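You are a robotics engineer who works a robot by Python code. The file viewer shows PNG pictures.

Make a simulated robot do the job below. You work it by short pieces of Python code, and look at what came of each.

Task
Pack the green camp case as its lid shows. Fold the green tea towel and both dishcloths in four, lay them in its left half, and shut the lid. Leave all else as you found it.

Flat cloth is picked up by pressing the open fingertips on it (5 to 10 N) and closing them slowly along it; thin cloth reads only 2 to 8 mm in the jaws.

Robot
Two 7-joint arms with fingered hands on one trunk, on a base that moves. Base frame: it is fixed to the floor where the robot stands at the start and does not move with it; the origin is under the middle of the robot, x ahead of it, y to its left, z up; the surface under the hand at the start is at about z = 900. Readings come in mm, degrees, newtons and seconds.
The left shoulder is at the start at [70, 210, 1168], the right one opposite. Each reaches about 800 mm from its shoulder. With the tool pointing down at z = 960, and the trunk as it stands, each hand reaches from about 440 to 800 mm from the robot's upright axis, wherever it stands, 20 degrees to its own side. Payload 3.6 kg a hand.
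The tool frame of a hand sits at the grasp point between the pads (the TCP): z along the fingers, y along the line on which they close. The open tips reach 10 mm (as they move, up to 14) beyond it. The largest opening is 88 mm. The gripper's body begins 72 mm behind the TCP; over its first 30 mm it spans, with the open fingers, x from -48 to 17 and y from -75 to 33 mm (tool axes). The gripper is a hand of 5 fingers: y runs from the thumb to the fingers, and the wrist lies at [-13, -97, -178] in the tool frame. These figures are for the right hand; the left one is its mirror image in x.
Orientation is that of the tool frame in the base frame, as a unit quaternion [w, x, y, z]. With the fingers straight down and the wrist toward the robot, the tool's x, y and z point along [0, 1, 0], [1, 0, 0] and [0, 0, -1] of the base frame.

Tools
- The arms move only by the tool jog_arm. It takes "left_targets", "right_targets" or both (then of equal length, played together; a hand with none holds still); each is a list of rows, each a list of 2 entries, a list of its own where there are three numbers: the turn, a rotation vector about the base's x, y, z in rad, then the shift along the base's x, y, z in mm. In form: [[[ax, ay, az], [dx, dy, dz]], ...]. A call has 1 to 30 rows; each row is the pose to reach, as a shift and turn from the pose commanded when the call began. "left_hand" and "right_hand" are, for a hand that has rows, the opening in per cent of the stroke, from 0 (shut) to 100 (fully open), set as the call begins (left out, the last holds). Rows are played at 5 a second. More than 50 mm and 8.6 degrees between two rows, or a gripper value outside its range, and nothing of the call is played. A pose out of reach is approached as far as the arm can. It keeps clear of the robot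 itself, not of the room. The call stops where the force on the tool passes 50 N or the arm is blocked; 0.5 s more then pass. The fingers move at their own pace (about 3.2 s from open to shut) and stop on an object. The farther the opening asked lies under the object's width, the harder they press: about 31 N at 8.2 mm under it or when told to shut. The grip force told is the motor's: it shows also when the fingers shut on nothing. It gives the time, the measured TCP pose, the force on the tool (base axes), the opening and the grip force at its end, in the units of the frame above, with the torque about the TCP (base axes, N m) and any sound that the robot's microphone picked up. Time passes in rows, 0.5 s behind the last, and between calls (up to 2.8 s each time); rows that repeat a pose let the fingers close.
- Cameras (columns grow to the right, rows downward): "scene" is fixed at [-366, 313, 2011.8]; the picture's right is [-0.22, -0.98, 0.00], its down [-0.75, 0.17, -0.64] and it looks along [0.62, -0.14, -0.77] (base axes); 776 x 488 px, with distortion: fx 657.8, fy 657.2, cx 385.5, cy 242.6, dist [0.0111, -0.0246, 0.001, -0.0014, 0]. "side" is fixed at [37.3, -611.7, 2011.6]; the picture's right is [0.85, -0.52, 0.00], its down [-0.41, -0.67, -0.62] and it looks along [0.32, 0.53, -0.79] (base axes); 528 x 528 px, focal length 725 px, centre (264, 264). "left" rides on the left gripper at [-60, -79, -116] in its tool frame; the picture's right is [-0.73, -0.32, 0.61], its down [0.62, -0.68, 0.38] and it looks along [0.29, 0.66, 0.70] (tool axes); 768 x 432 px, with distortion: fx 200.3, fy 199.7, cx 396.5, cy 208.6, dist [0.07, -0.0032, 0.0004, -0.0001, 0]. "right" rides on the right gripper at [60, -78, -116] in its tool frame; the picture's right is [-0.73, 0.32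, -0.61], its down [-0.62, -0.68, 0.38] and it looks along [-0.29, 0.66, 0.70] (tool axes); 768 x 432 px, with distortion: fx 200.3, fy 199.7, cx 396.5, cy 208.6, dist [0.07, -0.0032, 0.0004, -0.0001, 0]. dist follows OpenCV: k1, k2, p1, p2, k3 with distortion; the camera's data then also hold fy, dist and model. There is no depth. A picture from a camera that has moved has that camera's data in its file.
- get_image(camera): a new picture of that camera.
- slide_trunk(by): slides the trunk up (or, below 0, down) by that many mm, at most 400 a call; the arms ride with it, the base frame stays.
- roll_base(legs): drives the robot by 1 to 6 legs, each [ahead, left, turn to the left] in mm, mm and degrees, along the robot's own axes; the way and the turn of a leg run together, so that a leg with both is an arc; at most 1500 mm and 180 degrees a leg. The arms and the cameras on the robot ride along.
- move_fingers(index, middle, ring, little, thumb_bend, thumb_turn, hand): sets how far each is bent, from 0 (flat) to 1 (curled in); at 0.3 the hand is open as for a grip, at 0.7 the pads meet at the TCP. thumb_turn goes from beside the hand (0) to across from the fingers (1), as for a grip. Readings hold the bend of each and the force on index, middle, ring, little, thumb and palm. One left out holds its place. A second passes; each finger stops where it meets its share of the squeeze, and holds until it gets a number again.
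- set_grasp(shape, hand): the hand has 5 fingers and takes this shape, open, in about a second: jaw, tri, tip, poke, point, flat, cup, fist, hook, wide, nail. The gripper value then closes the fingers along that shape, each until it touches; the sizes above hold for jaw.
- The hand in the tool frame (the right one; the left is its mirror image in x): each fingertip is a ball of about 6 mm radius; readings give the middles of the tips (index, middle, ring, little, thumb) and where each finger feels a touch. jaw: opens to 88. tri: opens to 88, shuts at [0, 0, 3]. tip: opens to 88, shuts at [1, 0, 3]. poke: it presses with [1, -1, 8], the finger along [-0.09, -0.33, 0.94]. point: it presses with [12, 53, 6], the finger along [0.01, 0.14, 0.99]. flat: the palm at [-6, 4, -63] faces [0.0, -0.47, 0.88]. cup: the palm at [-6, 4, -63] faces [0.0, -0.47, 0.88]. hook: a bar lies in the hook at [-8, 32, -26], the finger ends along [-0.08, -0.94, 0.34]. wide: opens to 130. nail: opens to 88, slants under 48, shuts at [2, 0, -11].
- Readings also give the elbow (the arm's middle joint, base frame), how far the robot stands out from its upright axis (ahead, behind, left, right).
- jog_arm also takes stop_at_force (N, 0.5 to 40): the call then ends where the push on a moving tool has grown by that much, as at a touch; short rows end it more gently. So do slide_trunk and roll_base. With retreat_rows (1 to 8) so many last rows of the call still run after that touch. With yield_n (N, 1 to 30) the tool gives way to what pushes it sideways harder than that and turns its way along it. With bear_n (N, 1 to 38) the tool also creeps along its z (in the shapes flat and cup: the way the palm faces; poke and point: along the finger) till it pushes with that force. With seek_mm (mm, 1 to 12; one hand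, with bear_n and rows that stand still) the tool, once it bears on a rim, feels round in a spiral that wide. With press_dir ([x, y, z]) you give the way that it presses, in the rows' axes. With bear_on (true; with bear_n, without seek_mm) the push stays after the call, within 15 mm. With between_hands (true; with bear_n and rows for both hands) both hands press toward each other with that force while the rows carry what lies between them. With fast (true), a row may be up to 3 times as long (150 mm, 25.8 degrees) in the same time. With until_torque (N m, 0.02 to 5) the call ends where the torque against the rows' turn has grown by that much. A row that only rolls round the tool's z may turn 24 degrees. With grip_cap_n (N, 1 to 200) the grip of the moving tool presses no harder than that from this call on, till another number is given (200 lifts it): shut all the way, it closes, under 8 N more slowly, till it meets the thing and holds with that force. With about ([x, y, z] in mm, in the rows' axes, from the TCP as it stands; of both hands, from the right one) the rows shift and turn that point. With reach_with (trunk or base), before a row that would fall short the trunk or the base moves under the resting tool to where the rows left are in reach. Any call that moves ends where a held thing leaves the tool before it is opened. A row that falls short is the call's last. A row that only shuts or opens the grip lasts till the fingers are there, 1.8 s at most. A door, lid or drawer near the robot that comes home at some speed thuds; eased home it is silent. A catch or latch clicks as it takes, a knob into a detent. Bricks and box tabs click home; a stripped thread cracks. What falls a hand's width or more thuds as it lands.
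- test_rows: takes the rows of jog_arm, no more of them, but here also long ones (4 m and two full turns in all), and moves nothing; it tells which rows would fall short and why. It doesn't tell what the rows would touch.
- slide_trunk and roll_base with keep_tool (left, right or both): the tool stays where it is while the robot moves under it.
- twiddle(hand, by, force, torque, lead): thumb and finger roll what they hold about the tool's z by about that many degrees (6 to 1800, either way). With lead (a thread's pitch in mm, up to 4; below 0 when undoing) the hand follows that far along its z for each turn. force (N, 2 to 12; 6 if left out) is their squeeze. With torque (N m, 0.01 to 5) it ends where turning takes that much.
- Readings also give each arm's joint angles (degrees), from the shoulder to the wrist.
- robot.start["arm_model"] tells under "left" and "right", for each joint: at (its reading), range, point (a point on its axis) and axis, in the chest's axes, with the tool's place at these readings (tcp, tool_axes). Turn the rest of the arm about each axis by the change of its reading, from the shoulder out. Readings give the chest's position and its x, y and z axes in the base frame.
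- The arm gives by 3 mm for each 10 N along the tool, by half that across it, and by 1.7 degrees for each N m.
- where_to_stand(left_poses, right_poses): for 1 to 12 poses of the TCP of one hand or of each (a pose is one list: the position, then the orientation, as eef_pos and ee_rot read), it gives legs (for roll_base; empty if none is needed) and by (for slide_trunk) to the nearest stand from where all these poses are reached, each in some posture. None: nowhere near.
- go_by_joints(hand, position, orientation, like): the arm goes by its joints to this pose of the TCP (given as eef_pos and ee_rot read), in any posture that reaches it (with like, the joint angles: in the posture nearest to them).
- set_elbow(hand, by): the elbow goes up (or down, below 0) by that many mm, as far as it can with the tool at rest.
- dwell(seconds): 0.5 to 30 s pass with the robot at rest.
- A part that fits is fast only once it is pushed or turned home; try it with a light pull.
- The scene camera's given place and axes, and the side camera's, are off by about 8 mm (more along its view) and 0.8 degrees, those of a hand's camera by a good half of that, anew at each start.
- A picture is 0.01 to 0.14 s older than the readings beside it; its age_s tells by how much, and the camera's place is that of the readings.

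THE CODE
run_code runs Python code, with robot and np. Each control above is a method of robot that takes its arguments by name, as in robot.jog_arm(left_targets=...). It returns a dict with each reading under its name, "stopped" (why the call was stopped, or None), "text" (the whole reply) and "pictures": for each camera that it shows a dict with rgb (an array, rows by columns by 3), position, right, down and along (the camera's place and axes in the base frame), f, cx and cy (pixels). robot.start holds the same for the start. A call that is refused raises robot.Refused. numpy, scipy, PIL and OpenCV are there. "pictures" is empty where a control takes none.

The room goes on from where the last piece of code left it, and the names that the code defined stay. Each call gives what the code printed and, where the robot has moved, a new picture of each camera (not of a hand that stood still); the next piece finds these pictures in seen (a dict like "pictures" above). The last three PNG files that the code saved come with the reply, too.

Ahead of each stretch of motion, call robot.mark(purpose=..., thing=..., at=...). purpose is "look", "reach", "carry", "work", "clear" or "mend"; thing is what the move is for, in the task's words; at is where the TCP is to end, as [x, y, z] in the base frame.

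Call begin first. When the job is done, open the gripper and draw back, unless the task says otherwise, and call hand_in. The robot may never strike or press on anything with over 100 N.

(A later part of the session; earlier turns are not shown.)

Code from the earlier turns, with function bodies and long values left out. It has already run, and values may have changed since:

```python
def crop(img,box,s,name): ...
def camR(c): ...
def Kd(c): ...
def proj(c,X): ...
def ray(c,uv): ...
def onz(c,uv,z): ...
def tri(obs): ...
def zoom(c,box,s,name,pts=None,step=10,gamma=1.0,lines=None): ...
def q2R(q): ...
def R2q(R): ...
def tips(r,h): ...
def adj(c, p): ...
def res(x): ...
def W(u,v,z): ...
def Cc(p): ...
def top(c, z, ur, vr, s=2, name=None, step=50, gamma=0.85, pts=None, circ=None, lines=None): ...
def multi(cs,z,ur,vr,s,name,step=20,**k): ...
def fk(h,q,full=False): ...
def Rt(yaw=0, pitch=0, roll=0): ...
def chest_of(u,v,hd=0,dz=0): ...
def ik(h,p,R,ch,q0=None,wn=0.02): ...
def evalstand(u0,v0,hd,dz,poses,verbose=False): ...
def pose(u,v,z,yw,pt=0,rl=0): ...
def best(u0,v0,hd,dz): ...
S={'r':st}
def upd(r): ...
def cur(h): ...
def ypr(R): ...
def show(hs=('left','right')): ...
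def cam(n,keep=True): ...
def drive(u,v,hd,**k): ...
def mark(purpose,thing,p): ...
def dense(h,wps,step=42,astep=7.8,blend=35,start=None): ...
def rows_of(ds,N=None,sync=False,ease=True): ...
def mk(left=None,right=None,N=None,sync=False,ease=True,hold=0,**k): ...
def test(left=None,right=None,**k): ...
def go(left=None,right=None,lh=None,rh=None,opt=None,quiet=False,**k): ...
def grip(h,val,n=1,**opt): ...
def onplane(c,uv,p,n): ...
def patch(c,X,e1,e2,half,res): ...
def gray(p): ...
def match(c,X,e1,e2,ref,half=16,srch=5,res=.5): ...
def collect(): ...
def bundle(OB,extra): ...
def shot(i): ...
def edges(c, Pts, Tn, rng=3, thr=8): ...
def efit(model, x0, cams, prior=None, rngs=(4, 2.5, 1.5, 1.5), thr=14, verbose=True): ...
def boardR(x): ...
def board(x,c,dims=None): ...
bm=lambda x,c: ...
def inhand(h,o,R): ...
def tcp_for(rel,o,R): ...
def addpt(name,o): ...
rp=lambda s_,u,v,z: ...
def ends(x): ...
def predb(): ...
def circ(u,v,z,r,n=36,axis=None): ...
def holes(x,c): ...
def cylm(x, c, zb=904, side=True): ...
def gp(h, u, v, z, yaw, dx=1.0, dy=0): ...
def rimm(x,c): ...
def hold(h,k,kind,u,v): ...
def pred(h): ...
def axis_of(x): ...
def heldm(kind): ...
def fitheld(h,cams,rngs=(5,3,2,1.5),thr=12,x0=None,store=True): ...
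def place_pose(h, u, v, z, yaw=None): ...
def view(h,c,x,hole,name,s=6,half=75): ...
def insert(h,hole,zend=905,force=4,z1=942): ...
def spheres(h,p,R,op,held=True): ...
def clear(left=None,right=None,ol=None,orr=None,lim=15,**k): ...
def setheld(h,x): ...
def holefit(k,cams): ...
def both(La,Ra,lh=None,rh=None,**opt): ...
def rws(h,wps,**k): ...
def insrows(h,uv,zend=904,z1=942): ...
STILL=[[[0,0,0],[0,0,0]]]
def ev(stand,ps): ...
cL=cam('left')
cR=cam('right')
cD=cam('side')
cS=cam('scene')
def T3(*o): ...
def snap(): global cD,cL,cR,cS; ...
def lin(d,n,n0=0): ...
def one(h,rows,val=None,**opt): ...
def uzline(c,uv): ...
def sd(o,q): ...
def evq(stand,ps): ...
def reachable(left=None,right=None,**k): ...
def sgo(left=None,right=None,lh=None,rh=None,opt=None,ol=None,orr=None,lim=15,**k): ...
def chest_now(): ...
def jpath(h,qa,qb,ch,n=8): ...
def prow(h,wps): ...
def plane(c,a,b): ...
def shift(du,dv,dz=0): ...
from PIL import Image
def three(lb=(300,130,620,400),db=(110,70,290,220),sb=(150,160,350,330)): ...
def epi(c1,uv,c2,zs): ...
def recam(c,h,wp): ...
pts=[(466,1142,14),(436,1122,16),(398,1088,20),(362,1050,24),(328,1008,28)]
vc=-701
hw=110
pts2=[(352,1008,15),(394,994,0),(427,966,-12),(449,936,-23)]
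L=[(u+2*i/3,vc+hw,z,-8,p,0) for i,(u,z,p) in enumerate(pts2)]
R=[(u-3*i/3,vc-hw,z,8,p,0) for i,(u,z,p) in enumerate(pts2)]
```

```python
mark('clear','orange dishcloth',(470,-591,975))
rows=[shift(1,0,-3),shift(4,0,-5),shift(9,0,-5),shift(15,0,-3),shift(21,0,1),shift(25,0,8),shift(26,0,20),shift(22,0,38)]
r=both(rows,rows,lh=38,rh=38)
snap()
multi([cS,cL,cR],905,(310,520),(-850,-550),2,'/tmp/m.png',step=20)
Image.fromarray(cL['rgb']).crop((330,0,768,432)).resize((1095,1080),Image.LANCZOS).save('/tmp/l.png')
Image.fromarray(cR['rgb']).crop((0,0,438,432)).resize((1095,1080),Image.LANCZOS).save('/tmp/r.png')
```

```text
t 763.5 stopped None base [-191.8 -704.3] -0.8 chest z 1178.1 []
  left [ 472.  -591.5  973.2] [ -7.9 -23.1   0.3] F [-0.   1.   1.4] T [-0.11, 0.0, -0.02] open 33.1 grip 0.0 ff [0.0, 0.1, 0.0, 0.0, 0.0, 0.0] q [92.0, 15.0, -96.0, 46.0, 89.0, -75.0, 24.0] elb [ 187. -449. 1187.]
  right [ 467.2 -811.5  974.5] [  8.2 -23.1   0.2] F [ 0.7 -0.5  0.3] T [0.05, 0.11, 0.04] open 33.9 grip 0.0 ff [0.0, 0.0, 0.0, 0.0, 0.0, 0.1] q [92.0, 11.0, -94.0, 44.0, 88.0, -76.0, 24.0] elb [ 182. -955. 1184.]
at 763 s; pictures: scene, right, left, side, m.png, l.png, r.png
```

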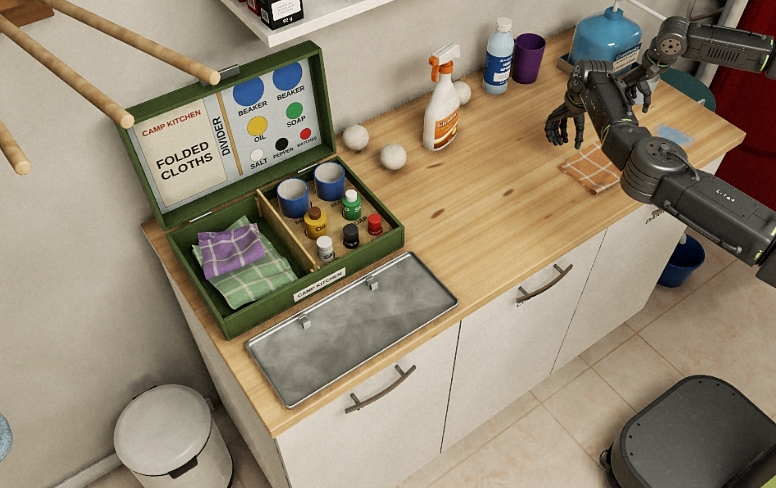

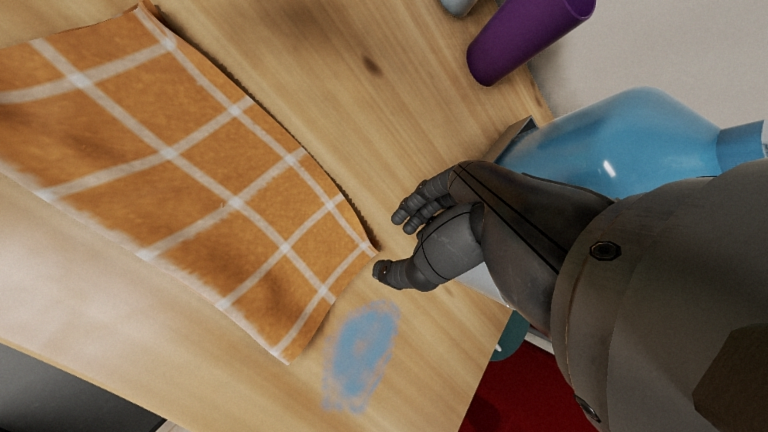

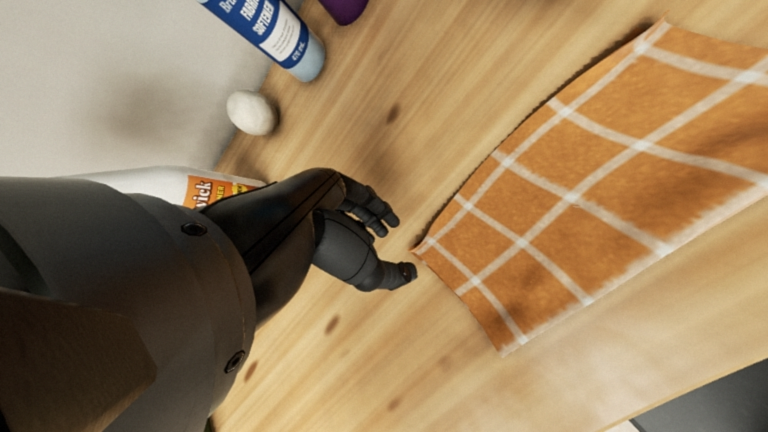

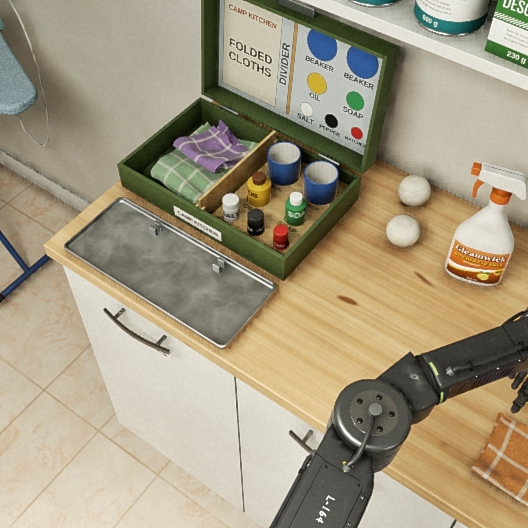

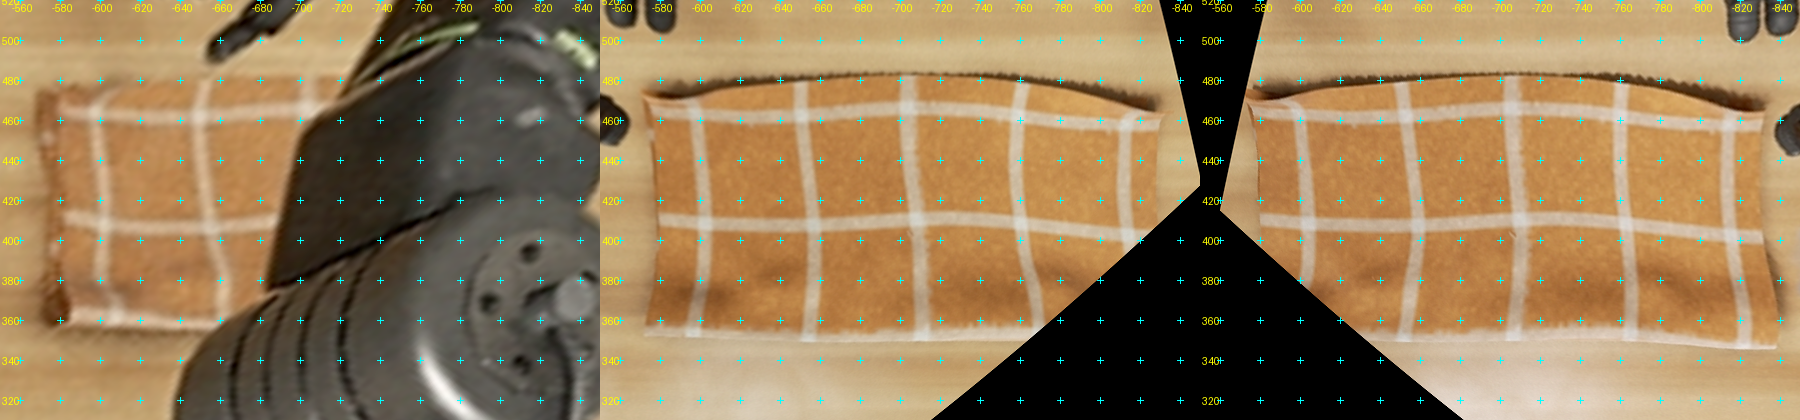

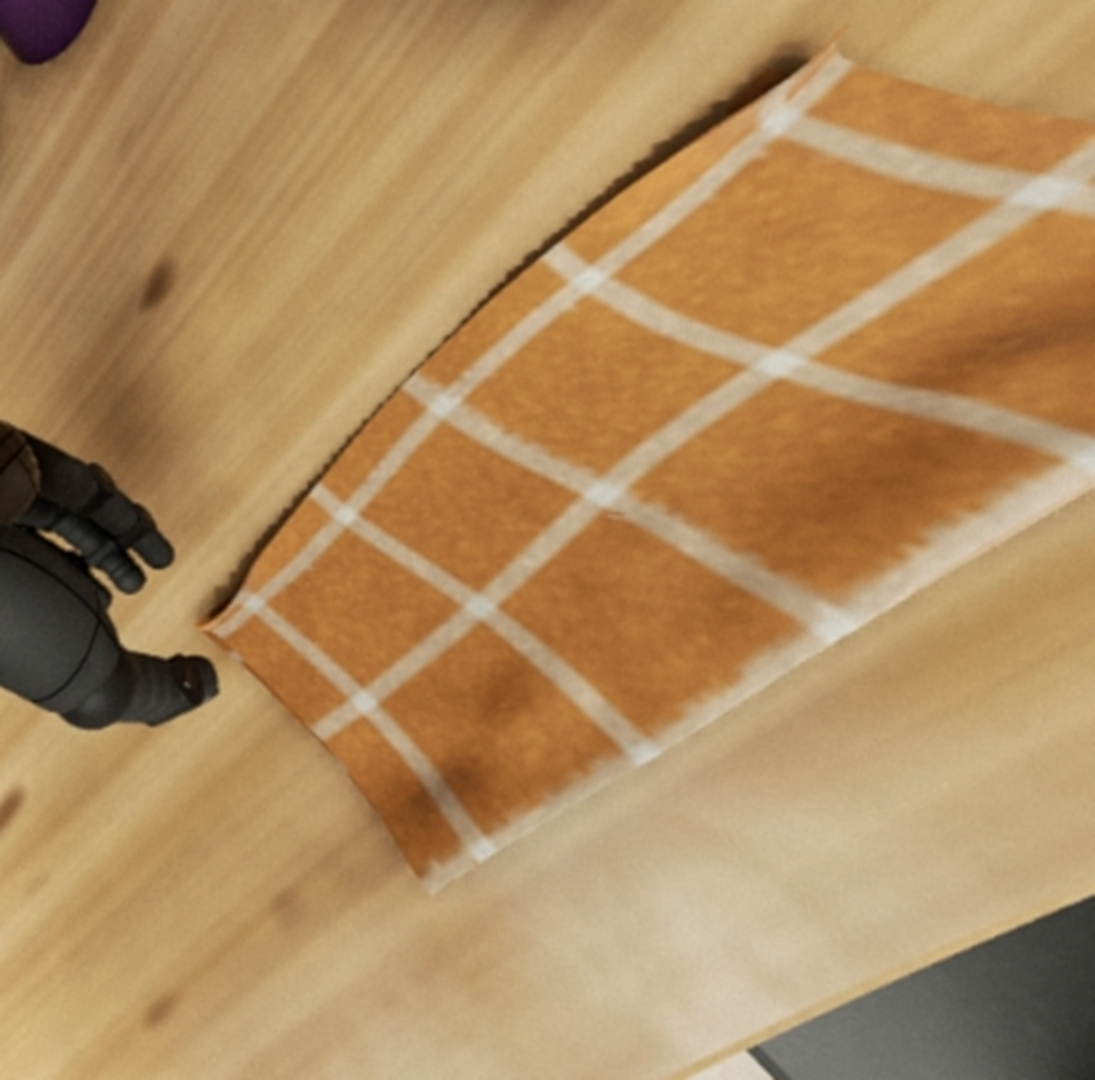

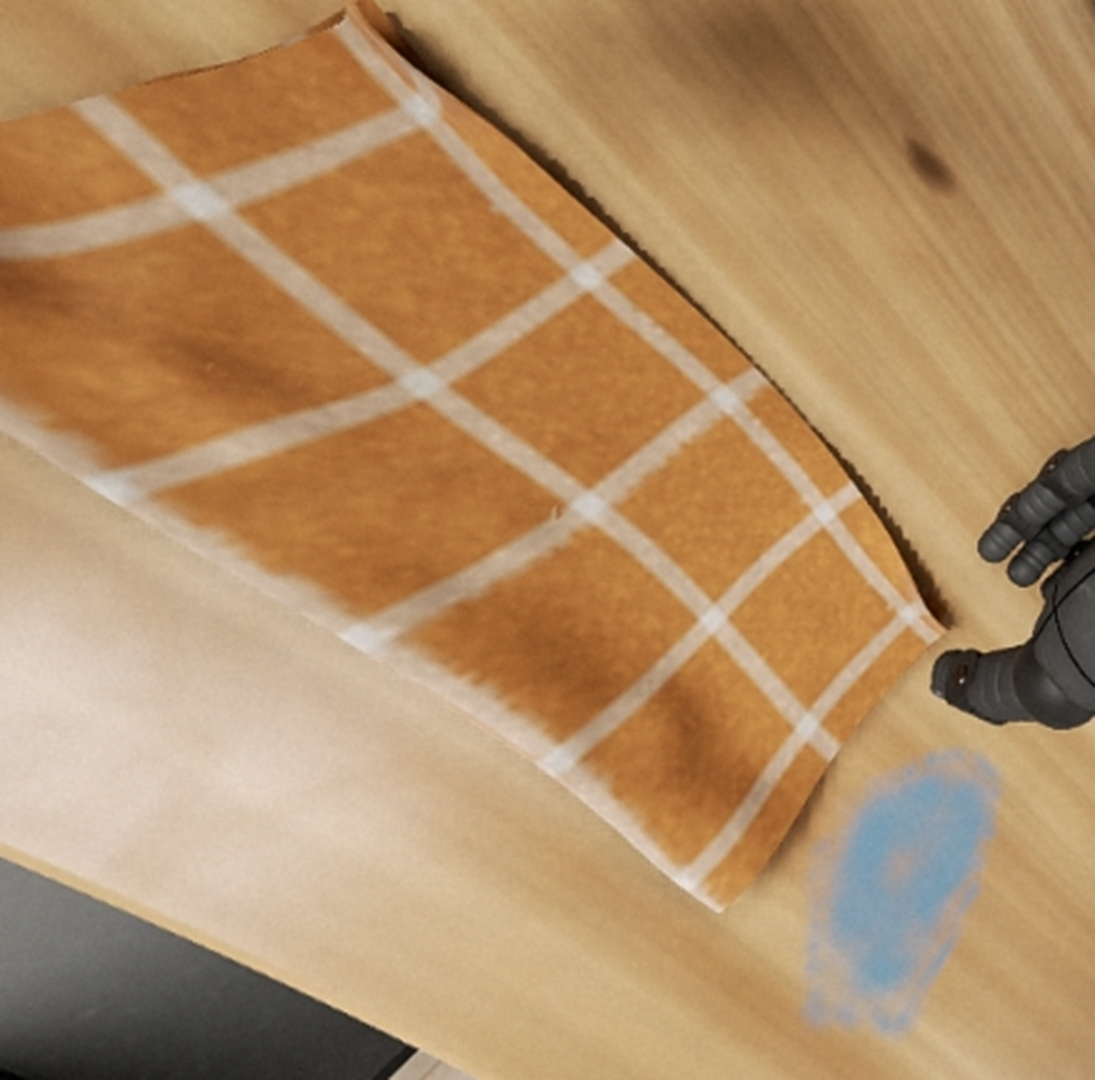

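```python
L=[(410,-535,1010,-10,-2,0),(325,-525,1005,-12,25,0),(245,-562,980,-13,55,0),(228,-602,928,-12,85,0)]
R=[(455,-795,995,25,-12,0),(435,-750,985,55,-4,0),(420,-712,960,82,0,0),(418,-702,926,90,1.1,0)]
print(reachable(L,R,sync=True,step=30))
clear(L,R,sync=True,step=30,orr=88)
```

```text
(True, 'every row is in reach')
17 rows; hands apart 63 {}
every row is in reach
at 763 s; pictures: scene, side
```

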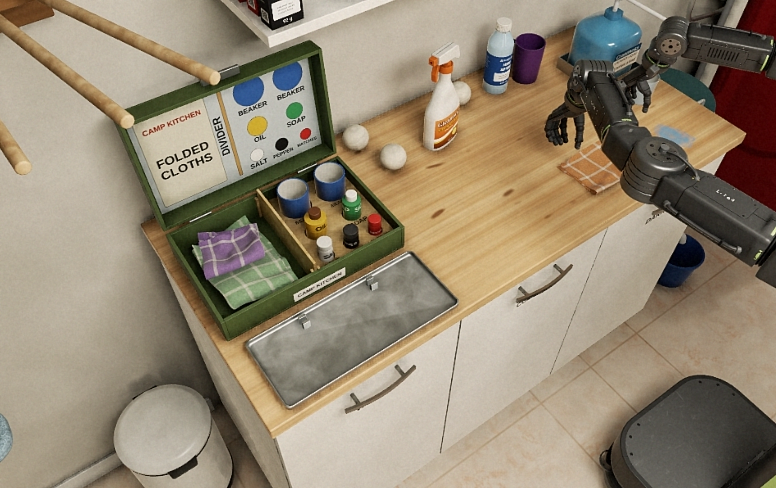

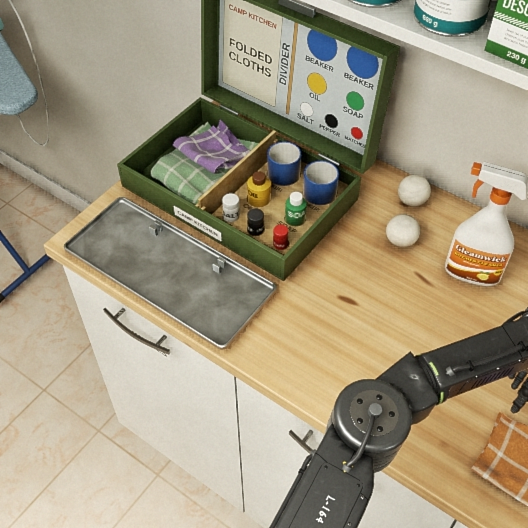

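```python
mark('reach','orange dishcloth',(418,-702,914))
L=[(410,-535,1010,-10,-2,0),(325,-525,1005,-12,25,0),(245,-562,980,-13,55,0),(230,-598,935,-12,82,0),(228,-602,928,-12,85,0)]
R=[(455,-795,995,25,-12,0),(435,-750,985,55,-4,0),(420,-712,960,82,0,0),(418,-702,928,90,1.1,0),(418,-702,916,90,1.1,0,{'step':6})]
sgo(left=L,right=R,sync=True,step=30,lh=45,rh=100,orr=88)
r=one('right',STILL*5,bear_n=7)
print(Cc(tips(S['r'],'right')))
snap()
multi([cS,cR],905,(300,530),(-860,-540),2.4,'/tmp/m.png',step=20)
```

```text
19 rows; hands apart 63 {}
every row is in reach
t 768.4 stopped None base [-191.8 -704.3] -0.8 chest z 1178.7 []
  left [ 228.9 -601.5  928.1] [-13.4  85.1   1.2] F [-1.6 -3.1 -4.5] T [-0.32, -0.46, 0.51] open 38.6 grip 0.1 ff [0.1, 0.0, 0.0, 0.1, 0.0, 0.0] q [22.0, 47.0, -84.0, 114.0, -102.0, -80.0, 120.0] elb [ -26. -294.  967.]
  right [ 418.3 -702.3  915.9] [89.8  0.7 -0.1] F [ 0.1 -0.   0.7] T [-0.06, -0.01, 0.0] open 80.3 grip 0.0 ff [0.0, 0.0, 0.1, 0.0, 0.0, 0.1] q [76.0, 10.0, -78.0, 48.0, 106.0, -67.0, -61.0] elb [ 175. -949. 1112.]
t 769.8 stopped None base [-191.8 -704.3] -0.8 chest z 1178.9 []
  left [ 228.2 -602.   928.9] [-13.9  85.2   1.8] F [-1.5 -3.  -4.1] T [-0.31, -0.42, 0.48] open 38.6 grip 0.1 ff [0.0, 0.1, 0.0, 0.0, 0.1, 0.0] q [22.0, 47.0, -84.0, 114.0, -101.0, -80.0, 120.0] elb [ -26. -294.  967.]
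  right [ 418.  -702.   909.5] [89.7  1.1 -0.2] F [-0.2 -0.   7.2] T [0.03, 0.02, 0.05] open 80.3 grip 0.1 ff [0.1, 0.0, 0.0, 0.1, 0.0, 0.2] q [75.0, 10.0, -77.0, 47.0, 106.0, -67.0, -62.0] elb [ 175. -947. 1108.]
[[ 413.2 -652.5  908. ]
 [ 427.6 -651.6  907.3]
 [ 441.  -650.9  909.5]
 [ 454.6 -654.4  926.3]
 [ 417.3 -751.5  907.4]]
at 770 s; pictures: scene, right, left, side, m.png
```

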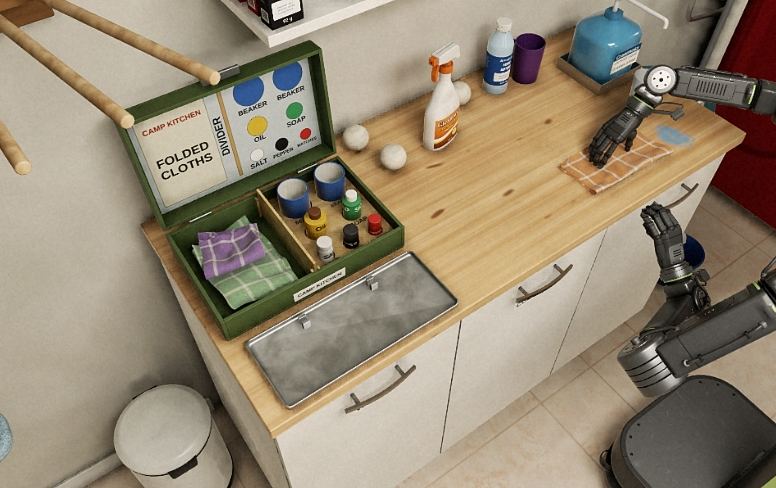

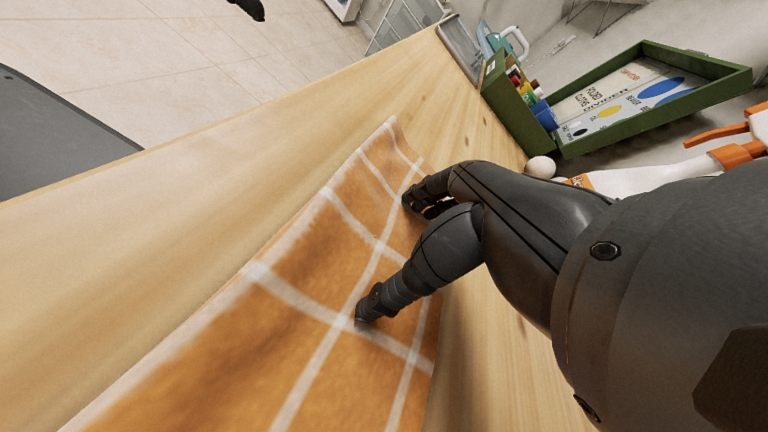

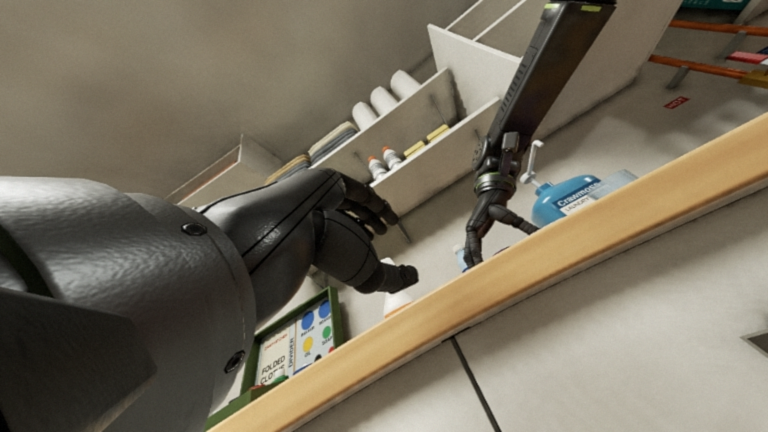

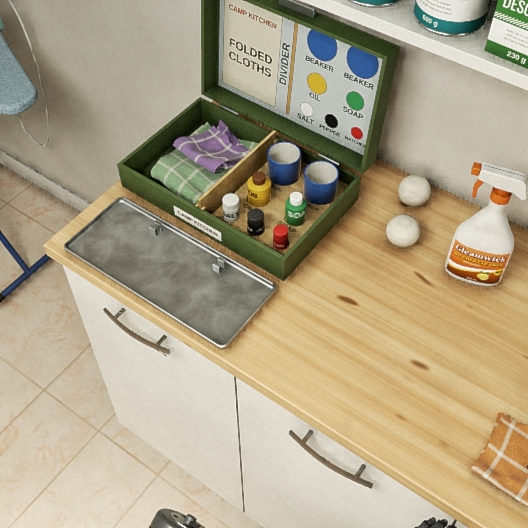

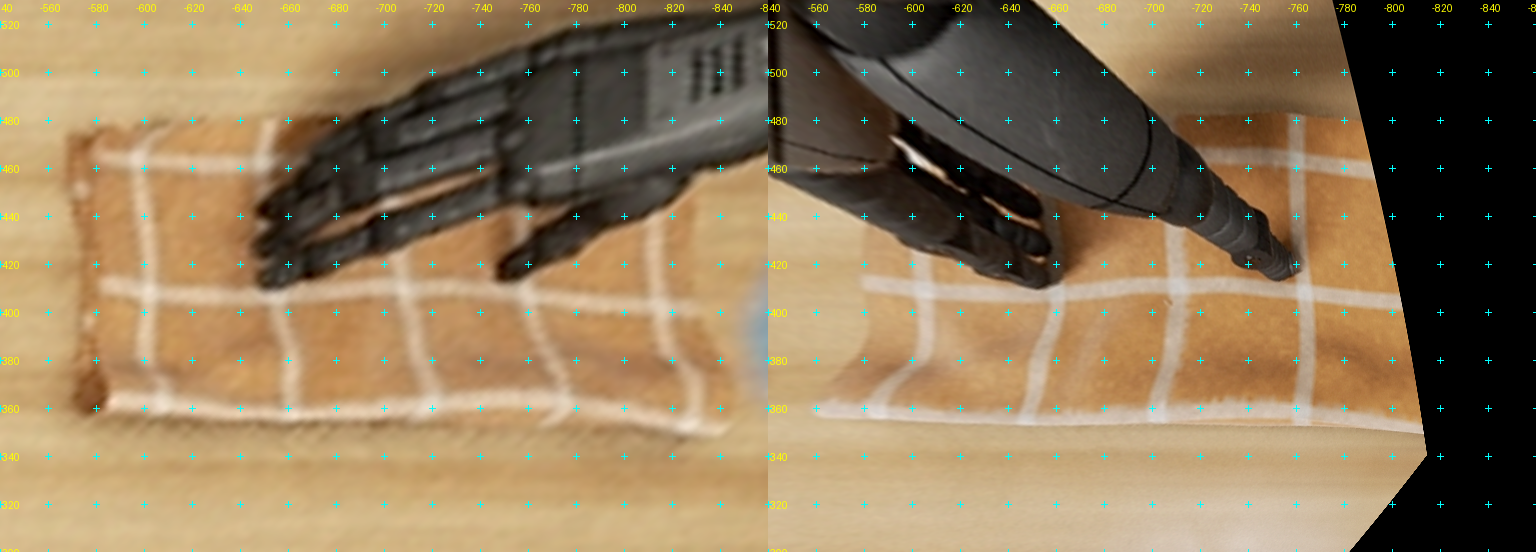

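```python
mark('work','orange dishcloth',(418,-600,910))
n=15
z0=Cc(cur('right')[0])[2]; print(z0)
wps=[(418,-702+102*min(1,(i/n)**0.85),z0,90-92*i/n,1.1,0) for i in range(1,n+1)]
rows=prow('right',wps)
print(robot.test_rows(right_targets=rows)['text'])
r=one('right',rows+rows[-1:],bear_n=6)
snap()
multi([cS,cR,cD],905,(260,570),(-700,-500),2.6,'/tmp/m.png',step=20)
```

```text
909.5
every row is in reach
right fingertips at the last pose, as now bent (base frame): [[661.0, -370.0, 906.0], [666.0, -383.0, 905.0], [672.0, -396.0, 907.0], [674.0, -410.0, 924.0], [570.0, -411.0, 905.0]]
t 774.1 stopped None base [-191.8 -704.3] -0.8 chest z 1178.7 []
  left [ 228.5 -601.6  928.9] [-13.4  85.1   1.2] F [-1.4 -3.3 -4. ] T [-0.33, -0.43, 0.51] open 38.6 grip 0.1 ff [0.0, 0.1, 0.1, 0.1, 0.1, 0.0] q [22.0, 47.0, -84.0, 114.0, -101.0, -80.0, 120.0] elb [ -26. -294.  967.]
  right [ 418.3 -599.8  909.4] [-1.8  1.3  0.2] F [-0.7  0.2  4.4] T [-0.07, -0.11, -0.02] open 76.0 grip 0.0 ff [0.0, 0.1, 0.1, 0.1, 0.0, 0.0] q [78.0, -5.0, -91.0, 61.0, 43.0, -72.0, 76.0] elb [ 173. -865. 1118.]
at 775 s; pictures: scene, right, side, m.png
```

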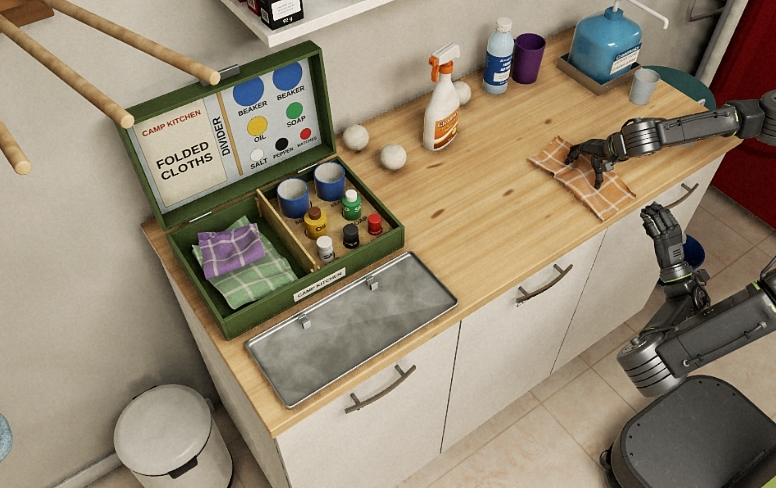

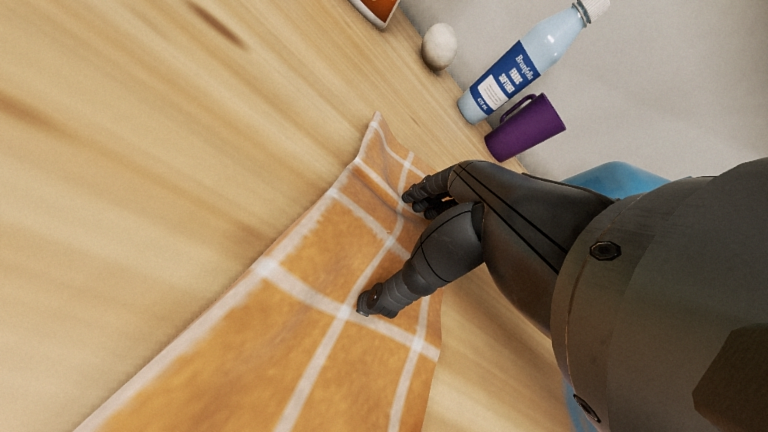

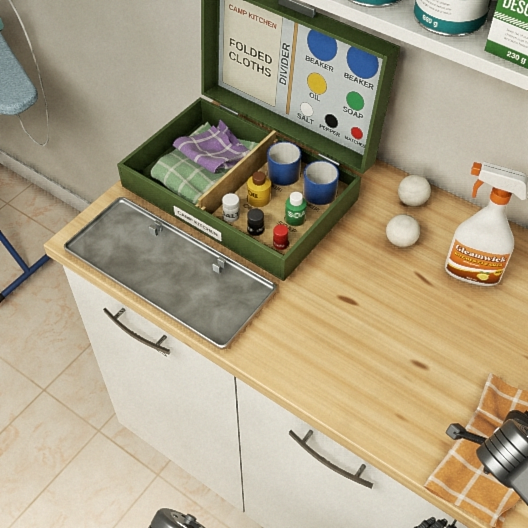

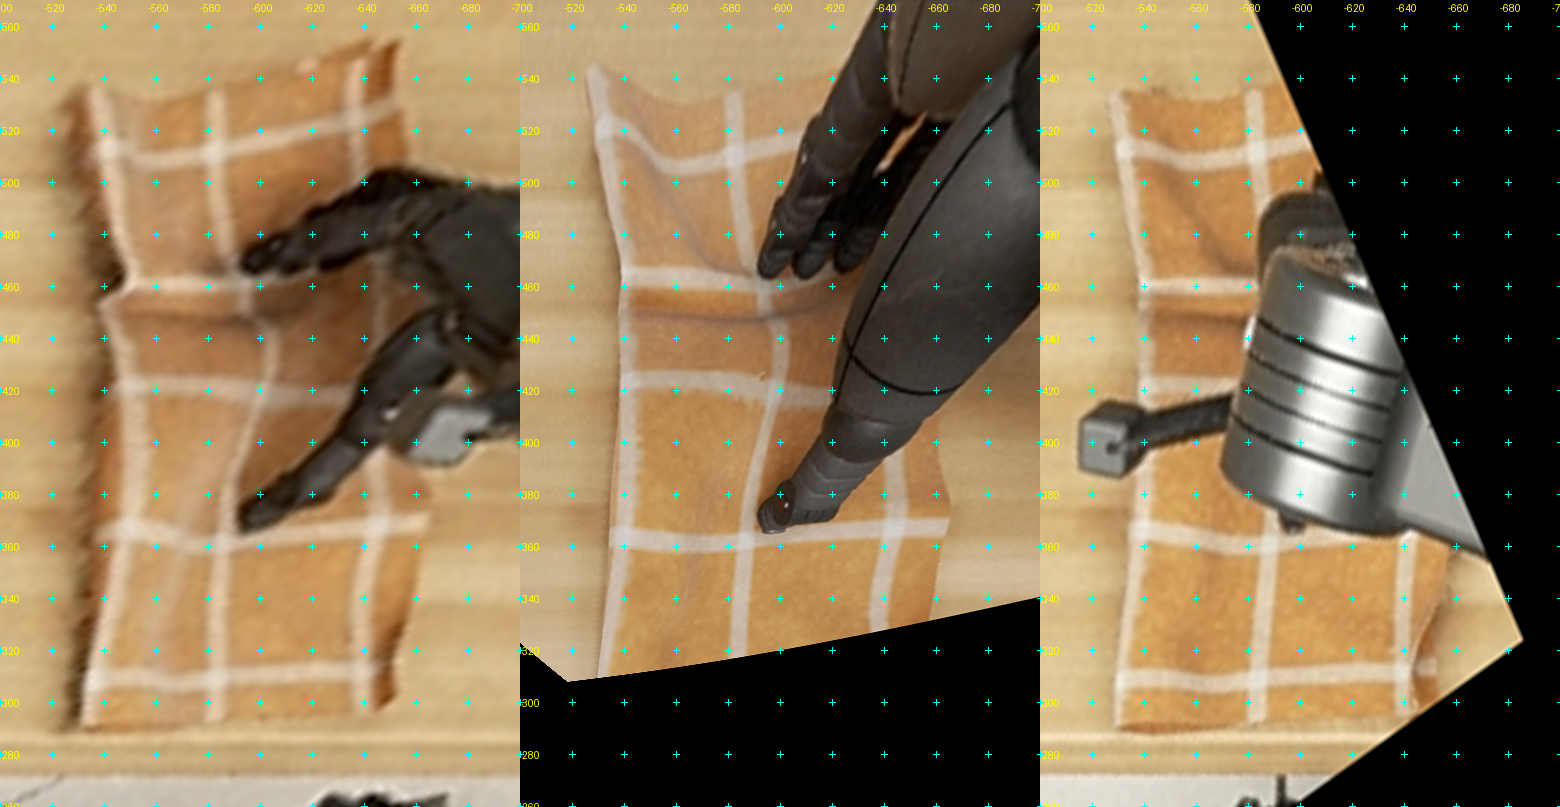

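```python
L=[(255,-601,922,-11,87,0),(275,-600,920,-10,88,0)]
print(reachable(L,None,step=14))
print(reachable(L+[(275,-600,913,-10,88,0),(290,-598,945,-6,66,-6),(320,-590,1000,-6,46,-4),(350,-575,1080,-6,28,0),(380,-550,1165,-6,12,0)],None,step=22))
clear(L,None,step=14,orr=80)
zoom(cD,(420,440,528,528),10,'/tmp/d.png',step=10)
```

```text
(True, 'every row is in reach')
(False, 'left hand would fall short: row 8, 9, 10, 11, 12, 13, 14, 15, 16, 17, 18 (row 8: the arm would meet the other arm; short by 12.0 mm and 4.0 degrees; another posture of the arm reaches the last pose; with reach_with the robot looks for a place from which the rows are in reach)')
5 rows; hands apart 73 {}
every row is in reach
at 777 s; pictures: scene, side, d.png
```

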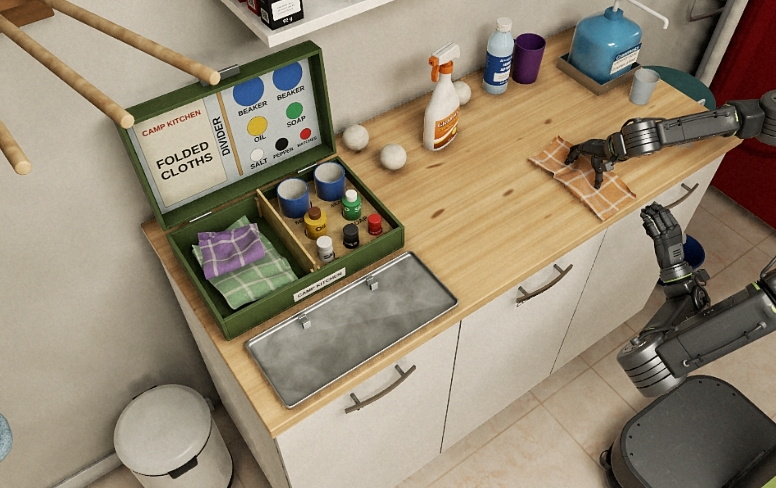

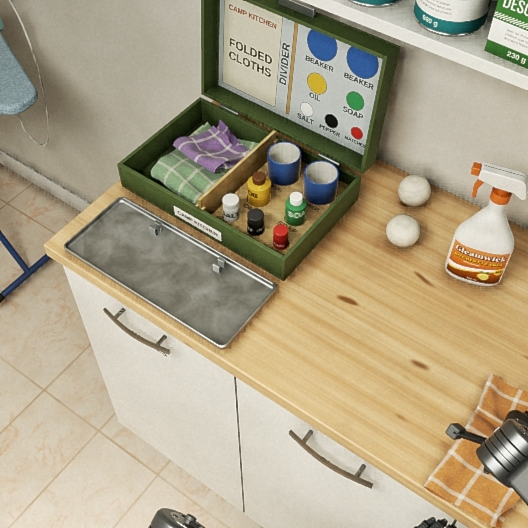

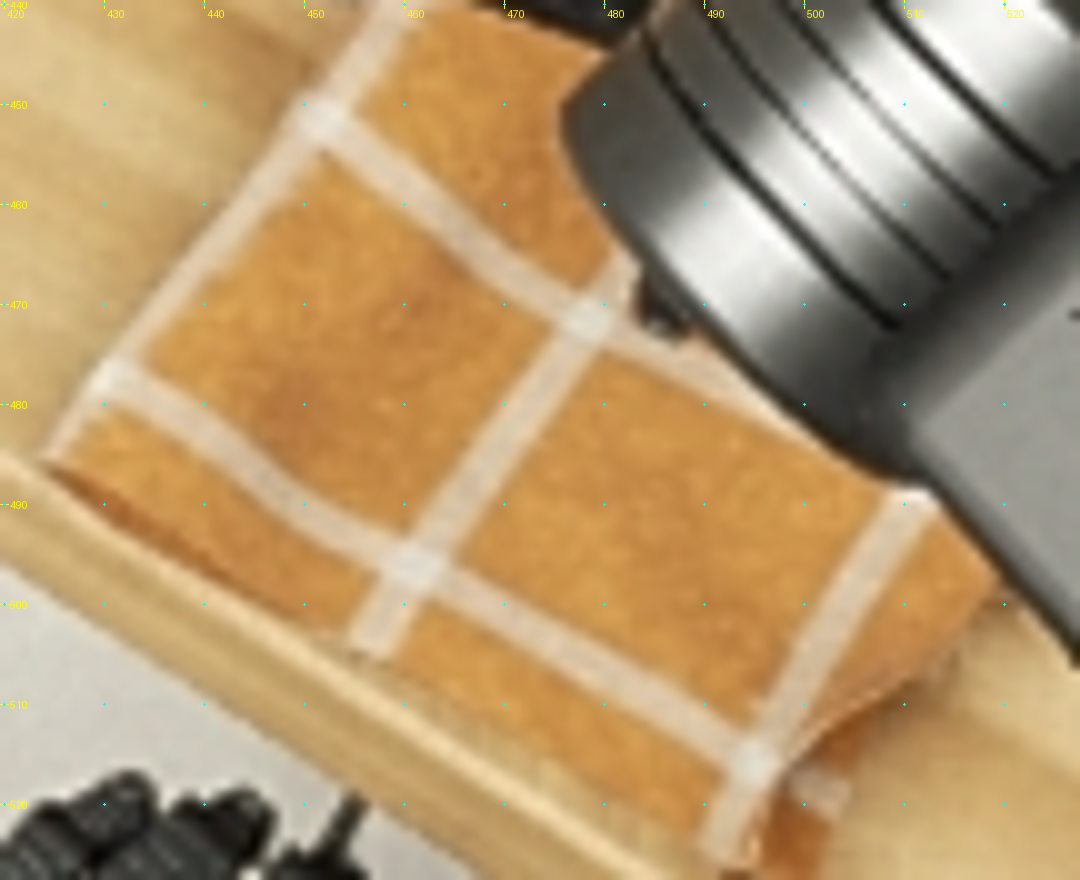

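```python
mark('reach','orange dishcloth',(275,-600,920))
sgo(left=L,step=14,orr=80)
print(Cc(tips(S['r'],'left')))
mark('work','orange dishcloth',(375,-600,910))
rows=lin((-43,0,0),5)
r=one('right',STILL+rows+rows[-1:],bear_n=6)
snap()
Image.fromarray(cL['rgb']).crop((300,100,620,380)).resize((1280,1120),Image.LANCZOS).save('/tmp/l.png')
Image.fromarray(cS['rgb']).crop((540,130,700,270)).resize((1120,980),Image.LANCZOS).save('/tmp/s.png')
```

```text
5 rows; hands apart 73 {}
every row is in reach
t 778.6 stopped None base [-191.8 -704.3] -0.8 chest z 1178.0 []
  left [ 274.6 -599.9  919.9] [-0.9 87.9 -9.4] F [-1.8 -3.3 -4.7] T [-0.34, -0.47, 0.5] open 38.6 grip 0.0 ff [0.1, 0.0, 0.1, 0.1, 0.0, 0.0] q [15.0, 40.0, -69.0, 104.0, -107.0, -72.0, 127.0] elb [ -38. -321.  939.]
[[ 277.3 -605.2  945.5]
 [ 279.3 -591.6  945.4]
 [ 279.5 -577.4  945.3]
 [ 272.2 -562.4  948.1]
 [ 277.  -599.9  894.3]]
t 780.6 stopped None base [-191.8 -704.3] -0.8 chest z 1178.1 []
  left [ 274.5 -600.   919.8] [-4.6 87.8 -5.7] F [-1.9 -3.3 -4.6] T [-0.34, -0.44, 0.52] open 38.6 grip 0.0 ff [0.0, 0.1, 0.0, 0.0, 0.1, 0.0] q [15.0, 40.0, -69.0, 104.0, -107.0, -72.0, 127.0] elb [ -39. -321.  939.]
  right [ 376.2 -599.7  909.4] [-1.8  1.3  0.2] F [ 2.1 -0.9  6.8] T [0.03, 0.04, 0.05] open 76.0 grip 0.0 ff [0.0, 0.1, 0.1, 0.0, 0.1, 0.0] q [78.0, -2.0, -91.0, 75.0, 40.0, -79.0, 83.0] elb [ 175. -885. 1112.]
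at 781 s; pictures: scene, right, left, side, l.png, s.png
```

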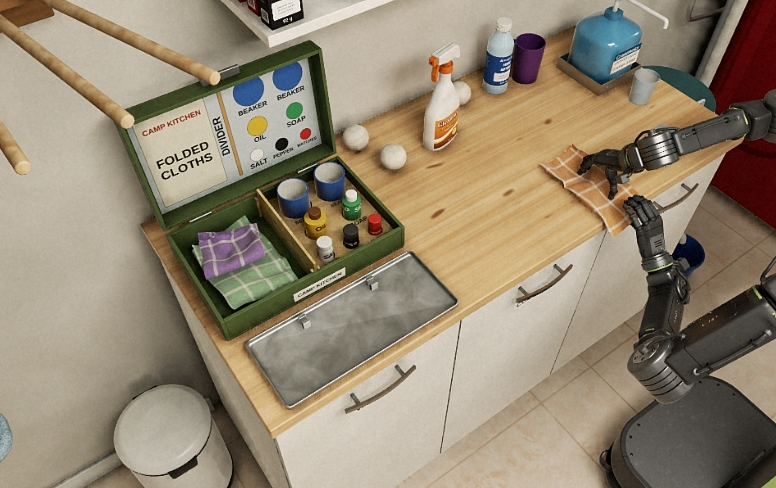

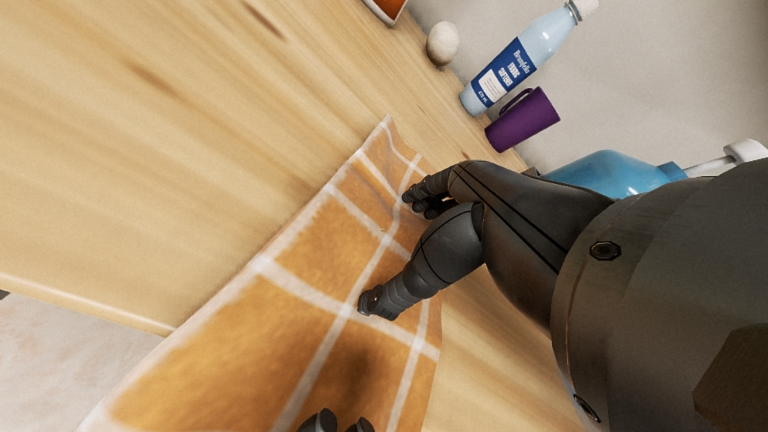

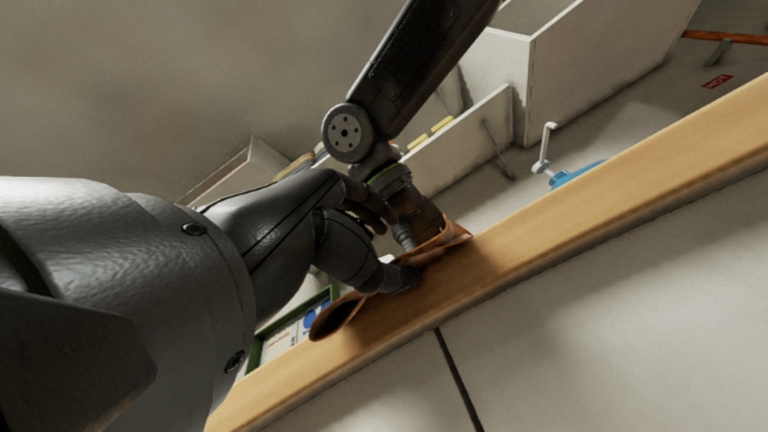

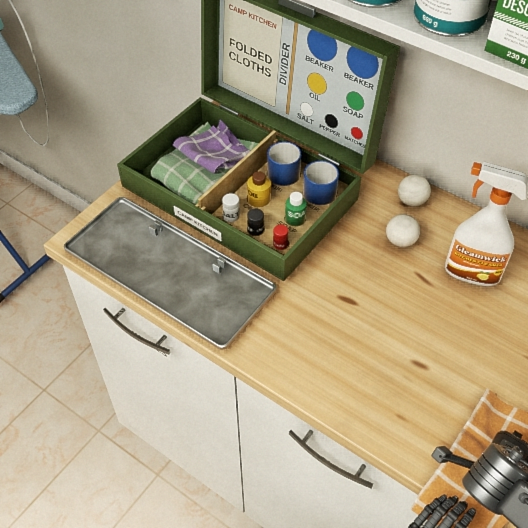

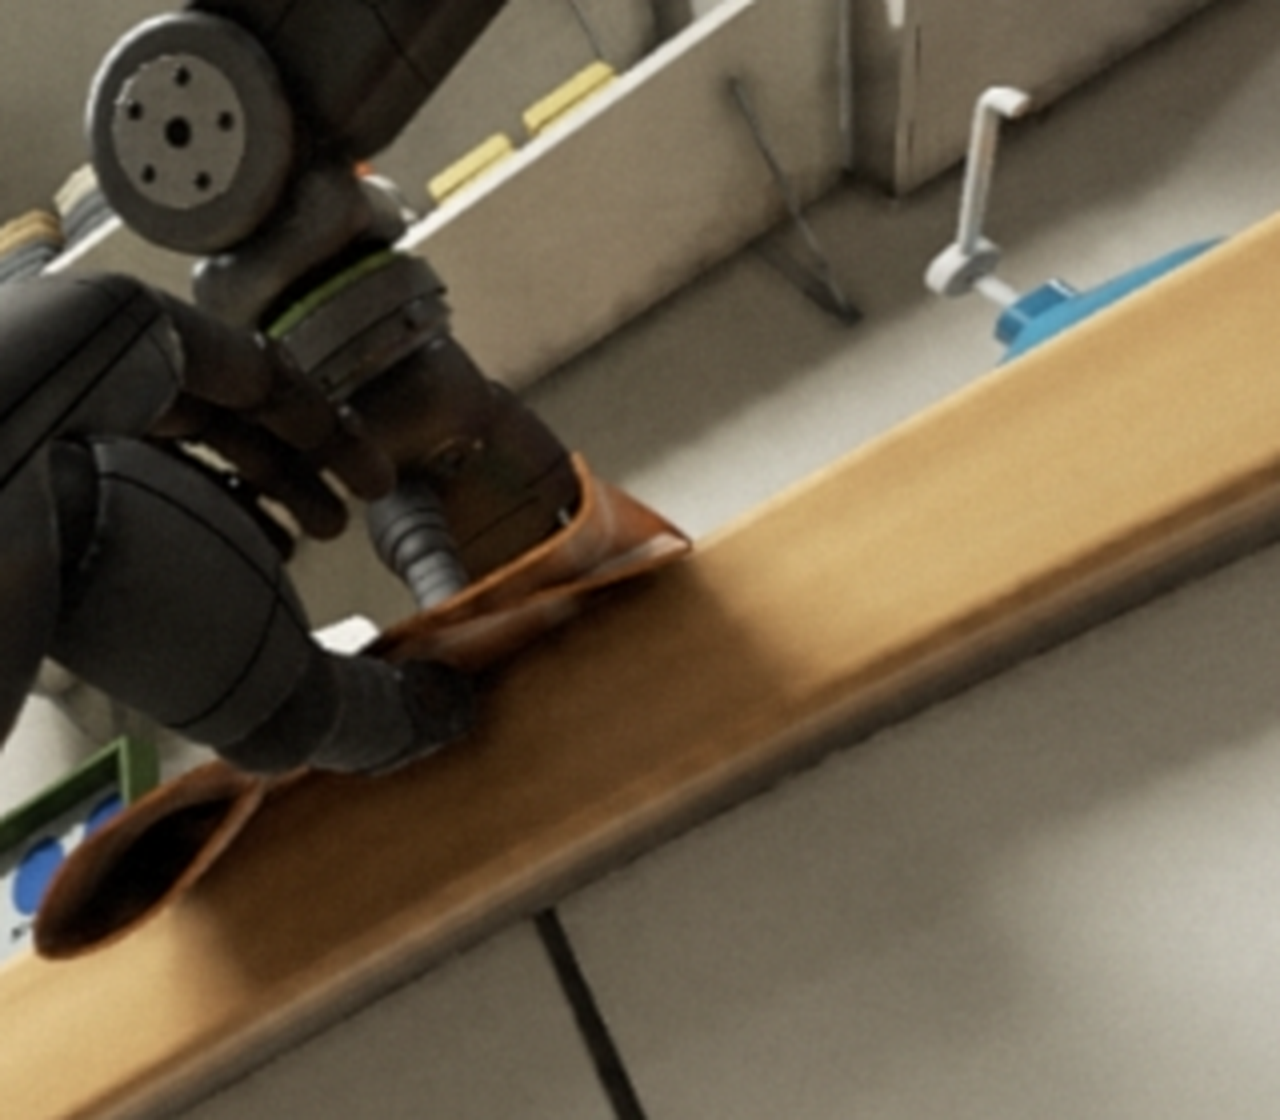

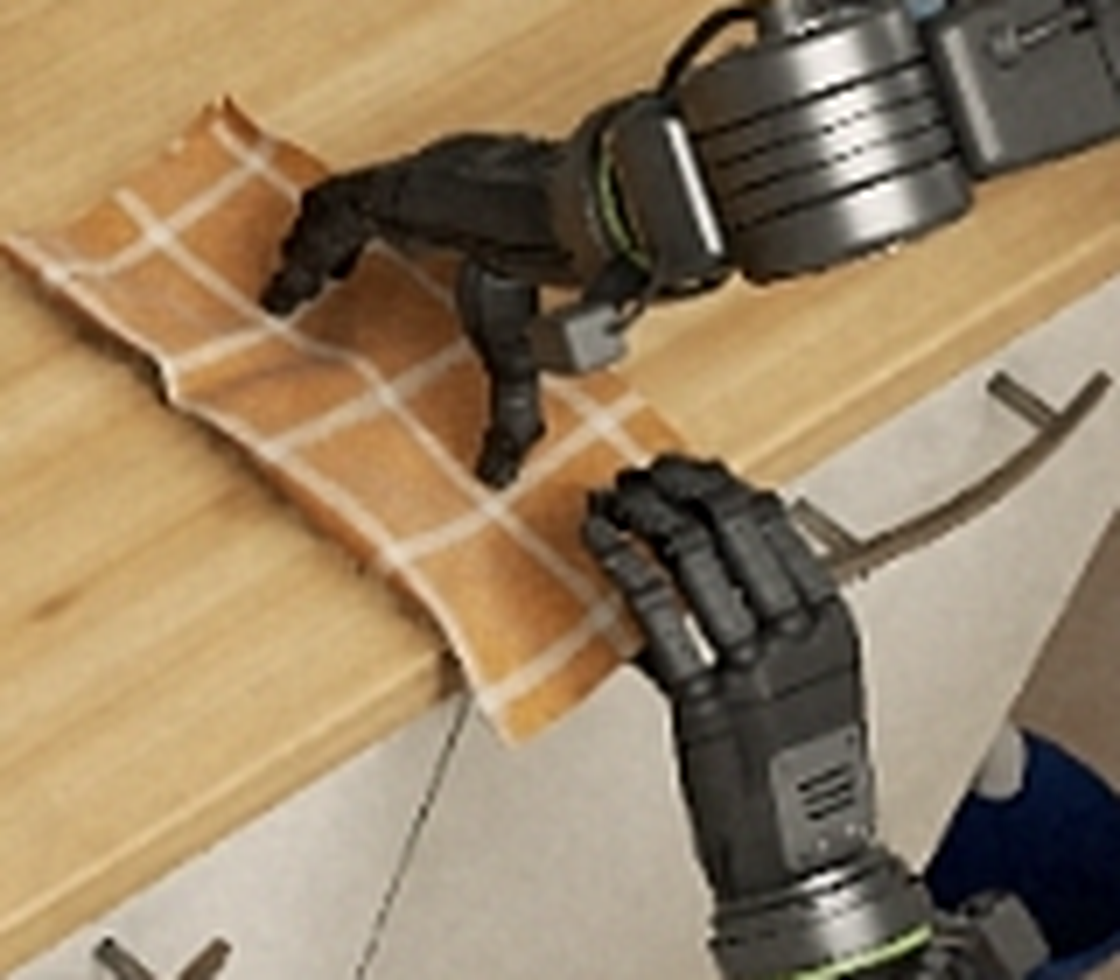

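```python
mark('reach','orange dishcloth',(275,-600,913))
r=one('left',lin((0,0,-7),8),val=0,grip_cap_n=16)
mark('clear','orange dishcloth',(330,-860,1060))
R=[(380,-602,930,0,1,0,{'step':11}),(392,-650,990,14,4,0),(360,-770,1040,28,14,0),(290,-876,1071,33,21,0)]
sgo(right=R,step=40,rh=60)
snap()
Image.fromarray(cL['rgb']).crop((300,100,620,380)).resize((1280,1120),Image.LANCZOS).save('/tmp/l.png')
multi([cS,cR,cD],905,(230,540),(-700,-500),2.6,'/tmp/m.png',step=20)
```

```text
t 784.4 stopped None base [-191.8 -704.3] -0.8 chest z 1177.9 []
  left [ 275.  -600.3  912.8] [-4.6 87.8 -5.7] F [-1.3 -3.4 -4.5] T [-0.33, -0.46, 0.52] open 0.0 grip 16.5 ff [0.0, 0.0, 0.1, 0.0, 0.1, 0.0] q [10.0, 38.0, -62.0, 103.0, -111.0, -68.0, 129.0] elb [ -56. -330.  927.]
  right [ 376.3 -599.6  909.5] [-1.7  1.4  0.1] F [ 2.5 -0.6  7.1] T [-0.0, 0.04, 0.06] open 76.0 grip 0.0 ff [0.0, 0.0, 0.1, 0.0, 0.0, 0.0] q [78.0, -2.0, -91.0, 75.0, 40.0, -79.0, 83.0] elb [ 175. -885. 1112.]
13 rows; hands apart 34 {}
every row is in reach
t 788.4 stopped None base [-191.8 -704.3] -0.8 chest z 1178.6 []
  right [ 289.  -876.1 1068.7] [33.3 20.5 -0.1] F [-0.8  0.5 -0.4] T [0.0, -0.1, -0.11] open 53.4 grip 0.0 ff [0.1, 0.0, 0.0, 0.0, 0.0, 0.1] q [97.0, 73.0, -93.0, 132.0, 61.0, -42.0, 41.0] elb [   -9. -1204.  1192.]
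at 788 s; pictures: scene, right, left, side, l.png, m.png
```

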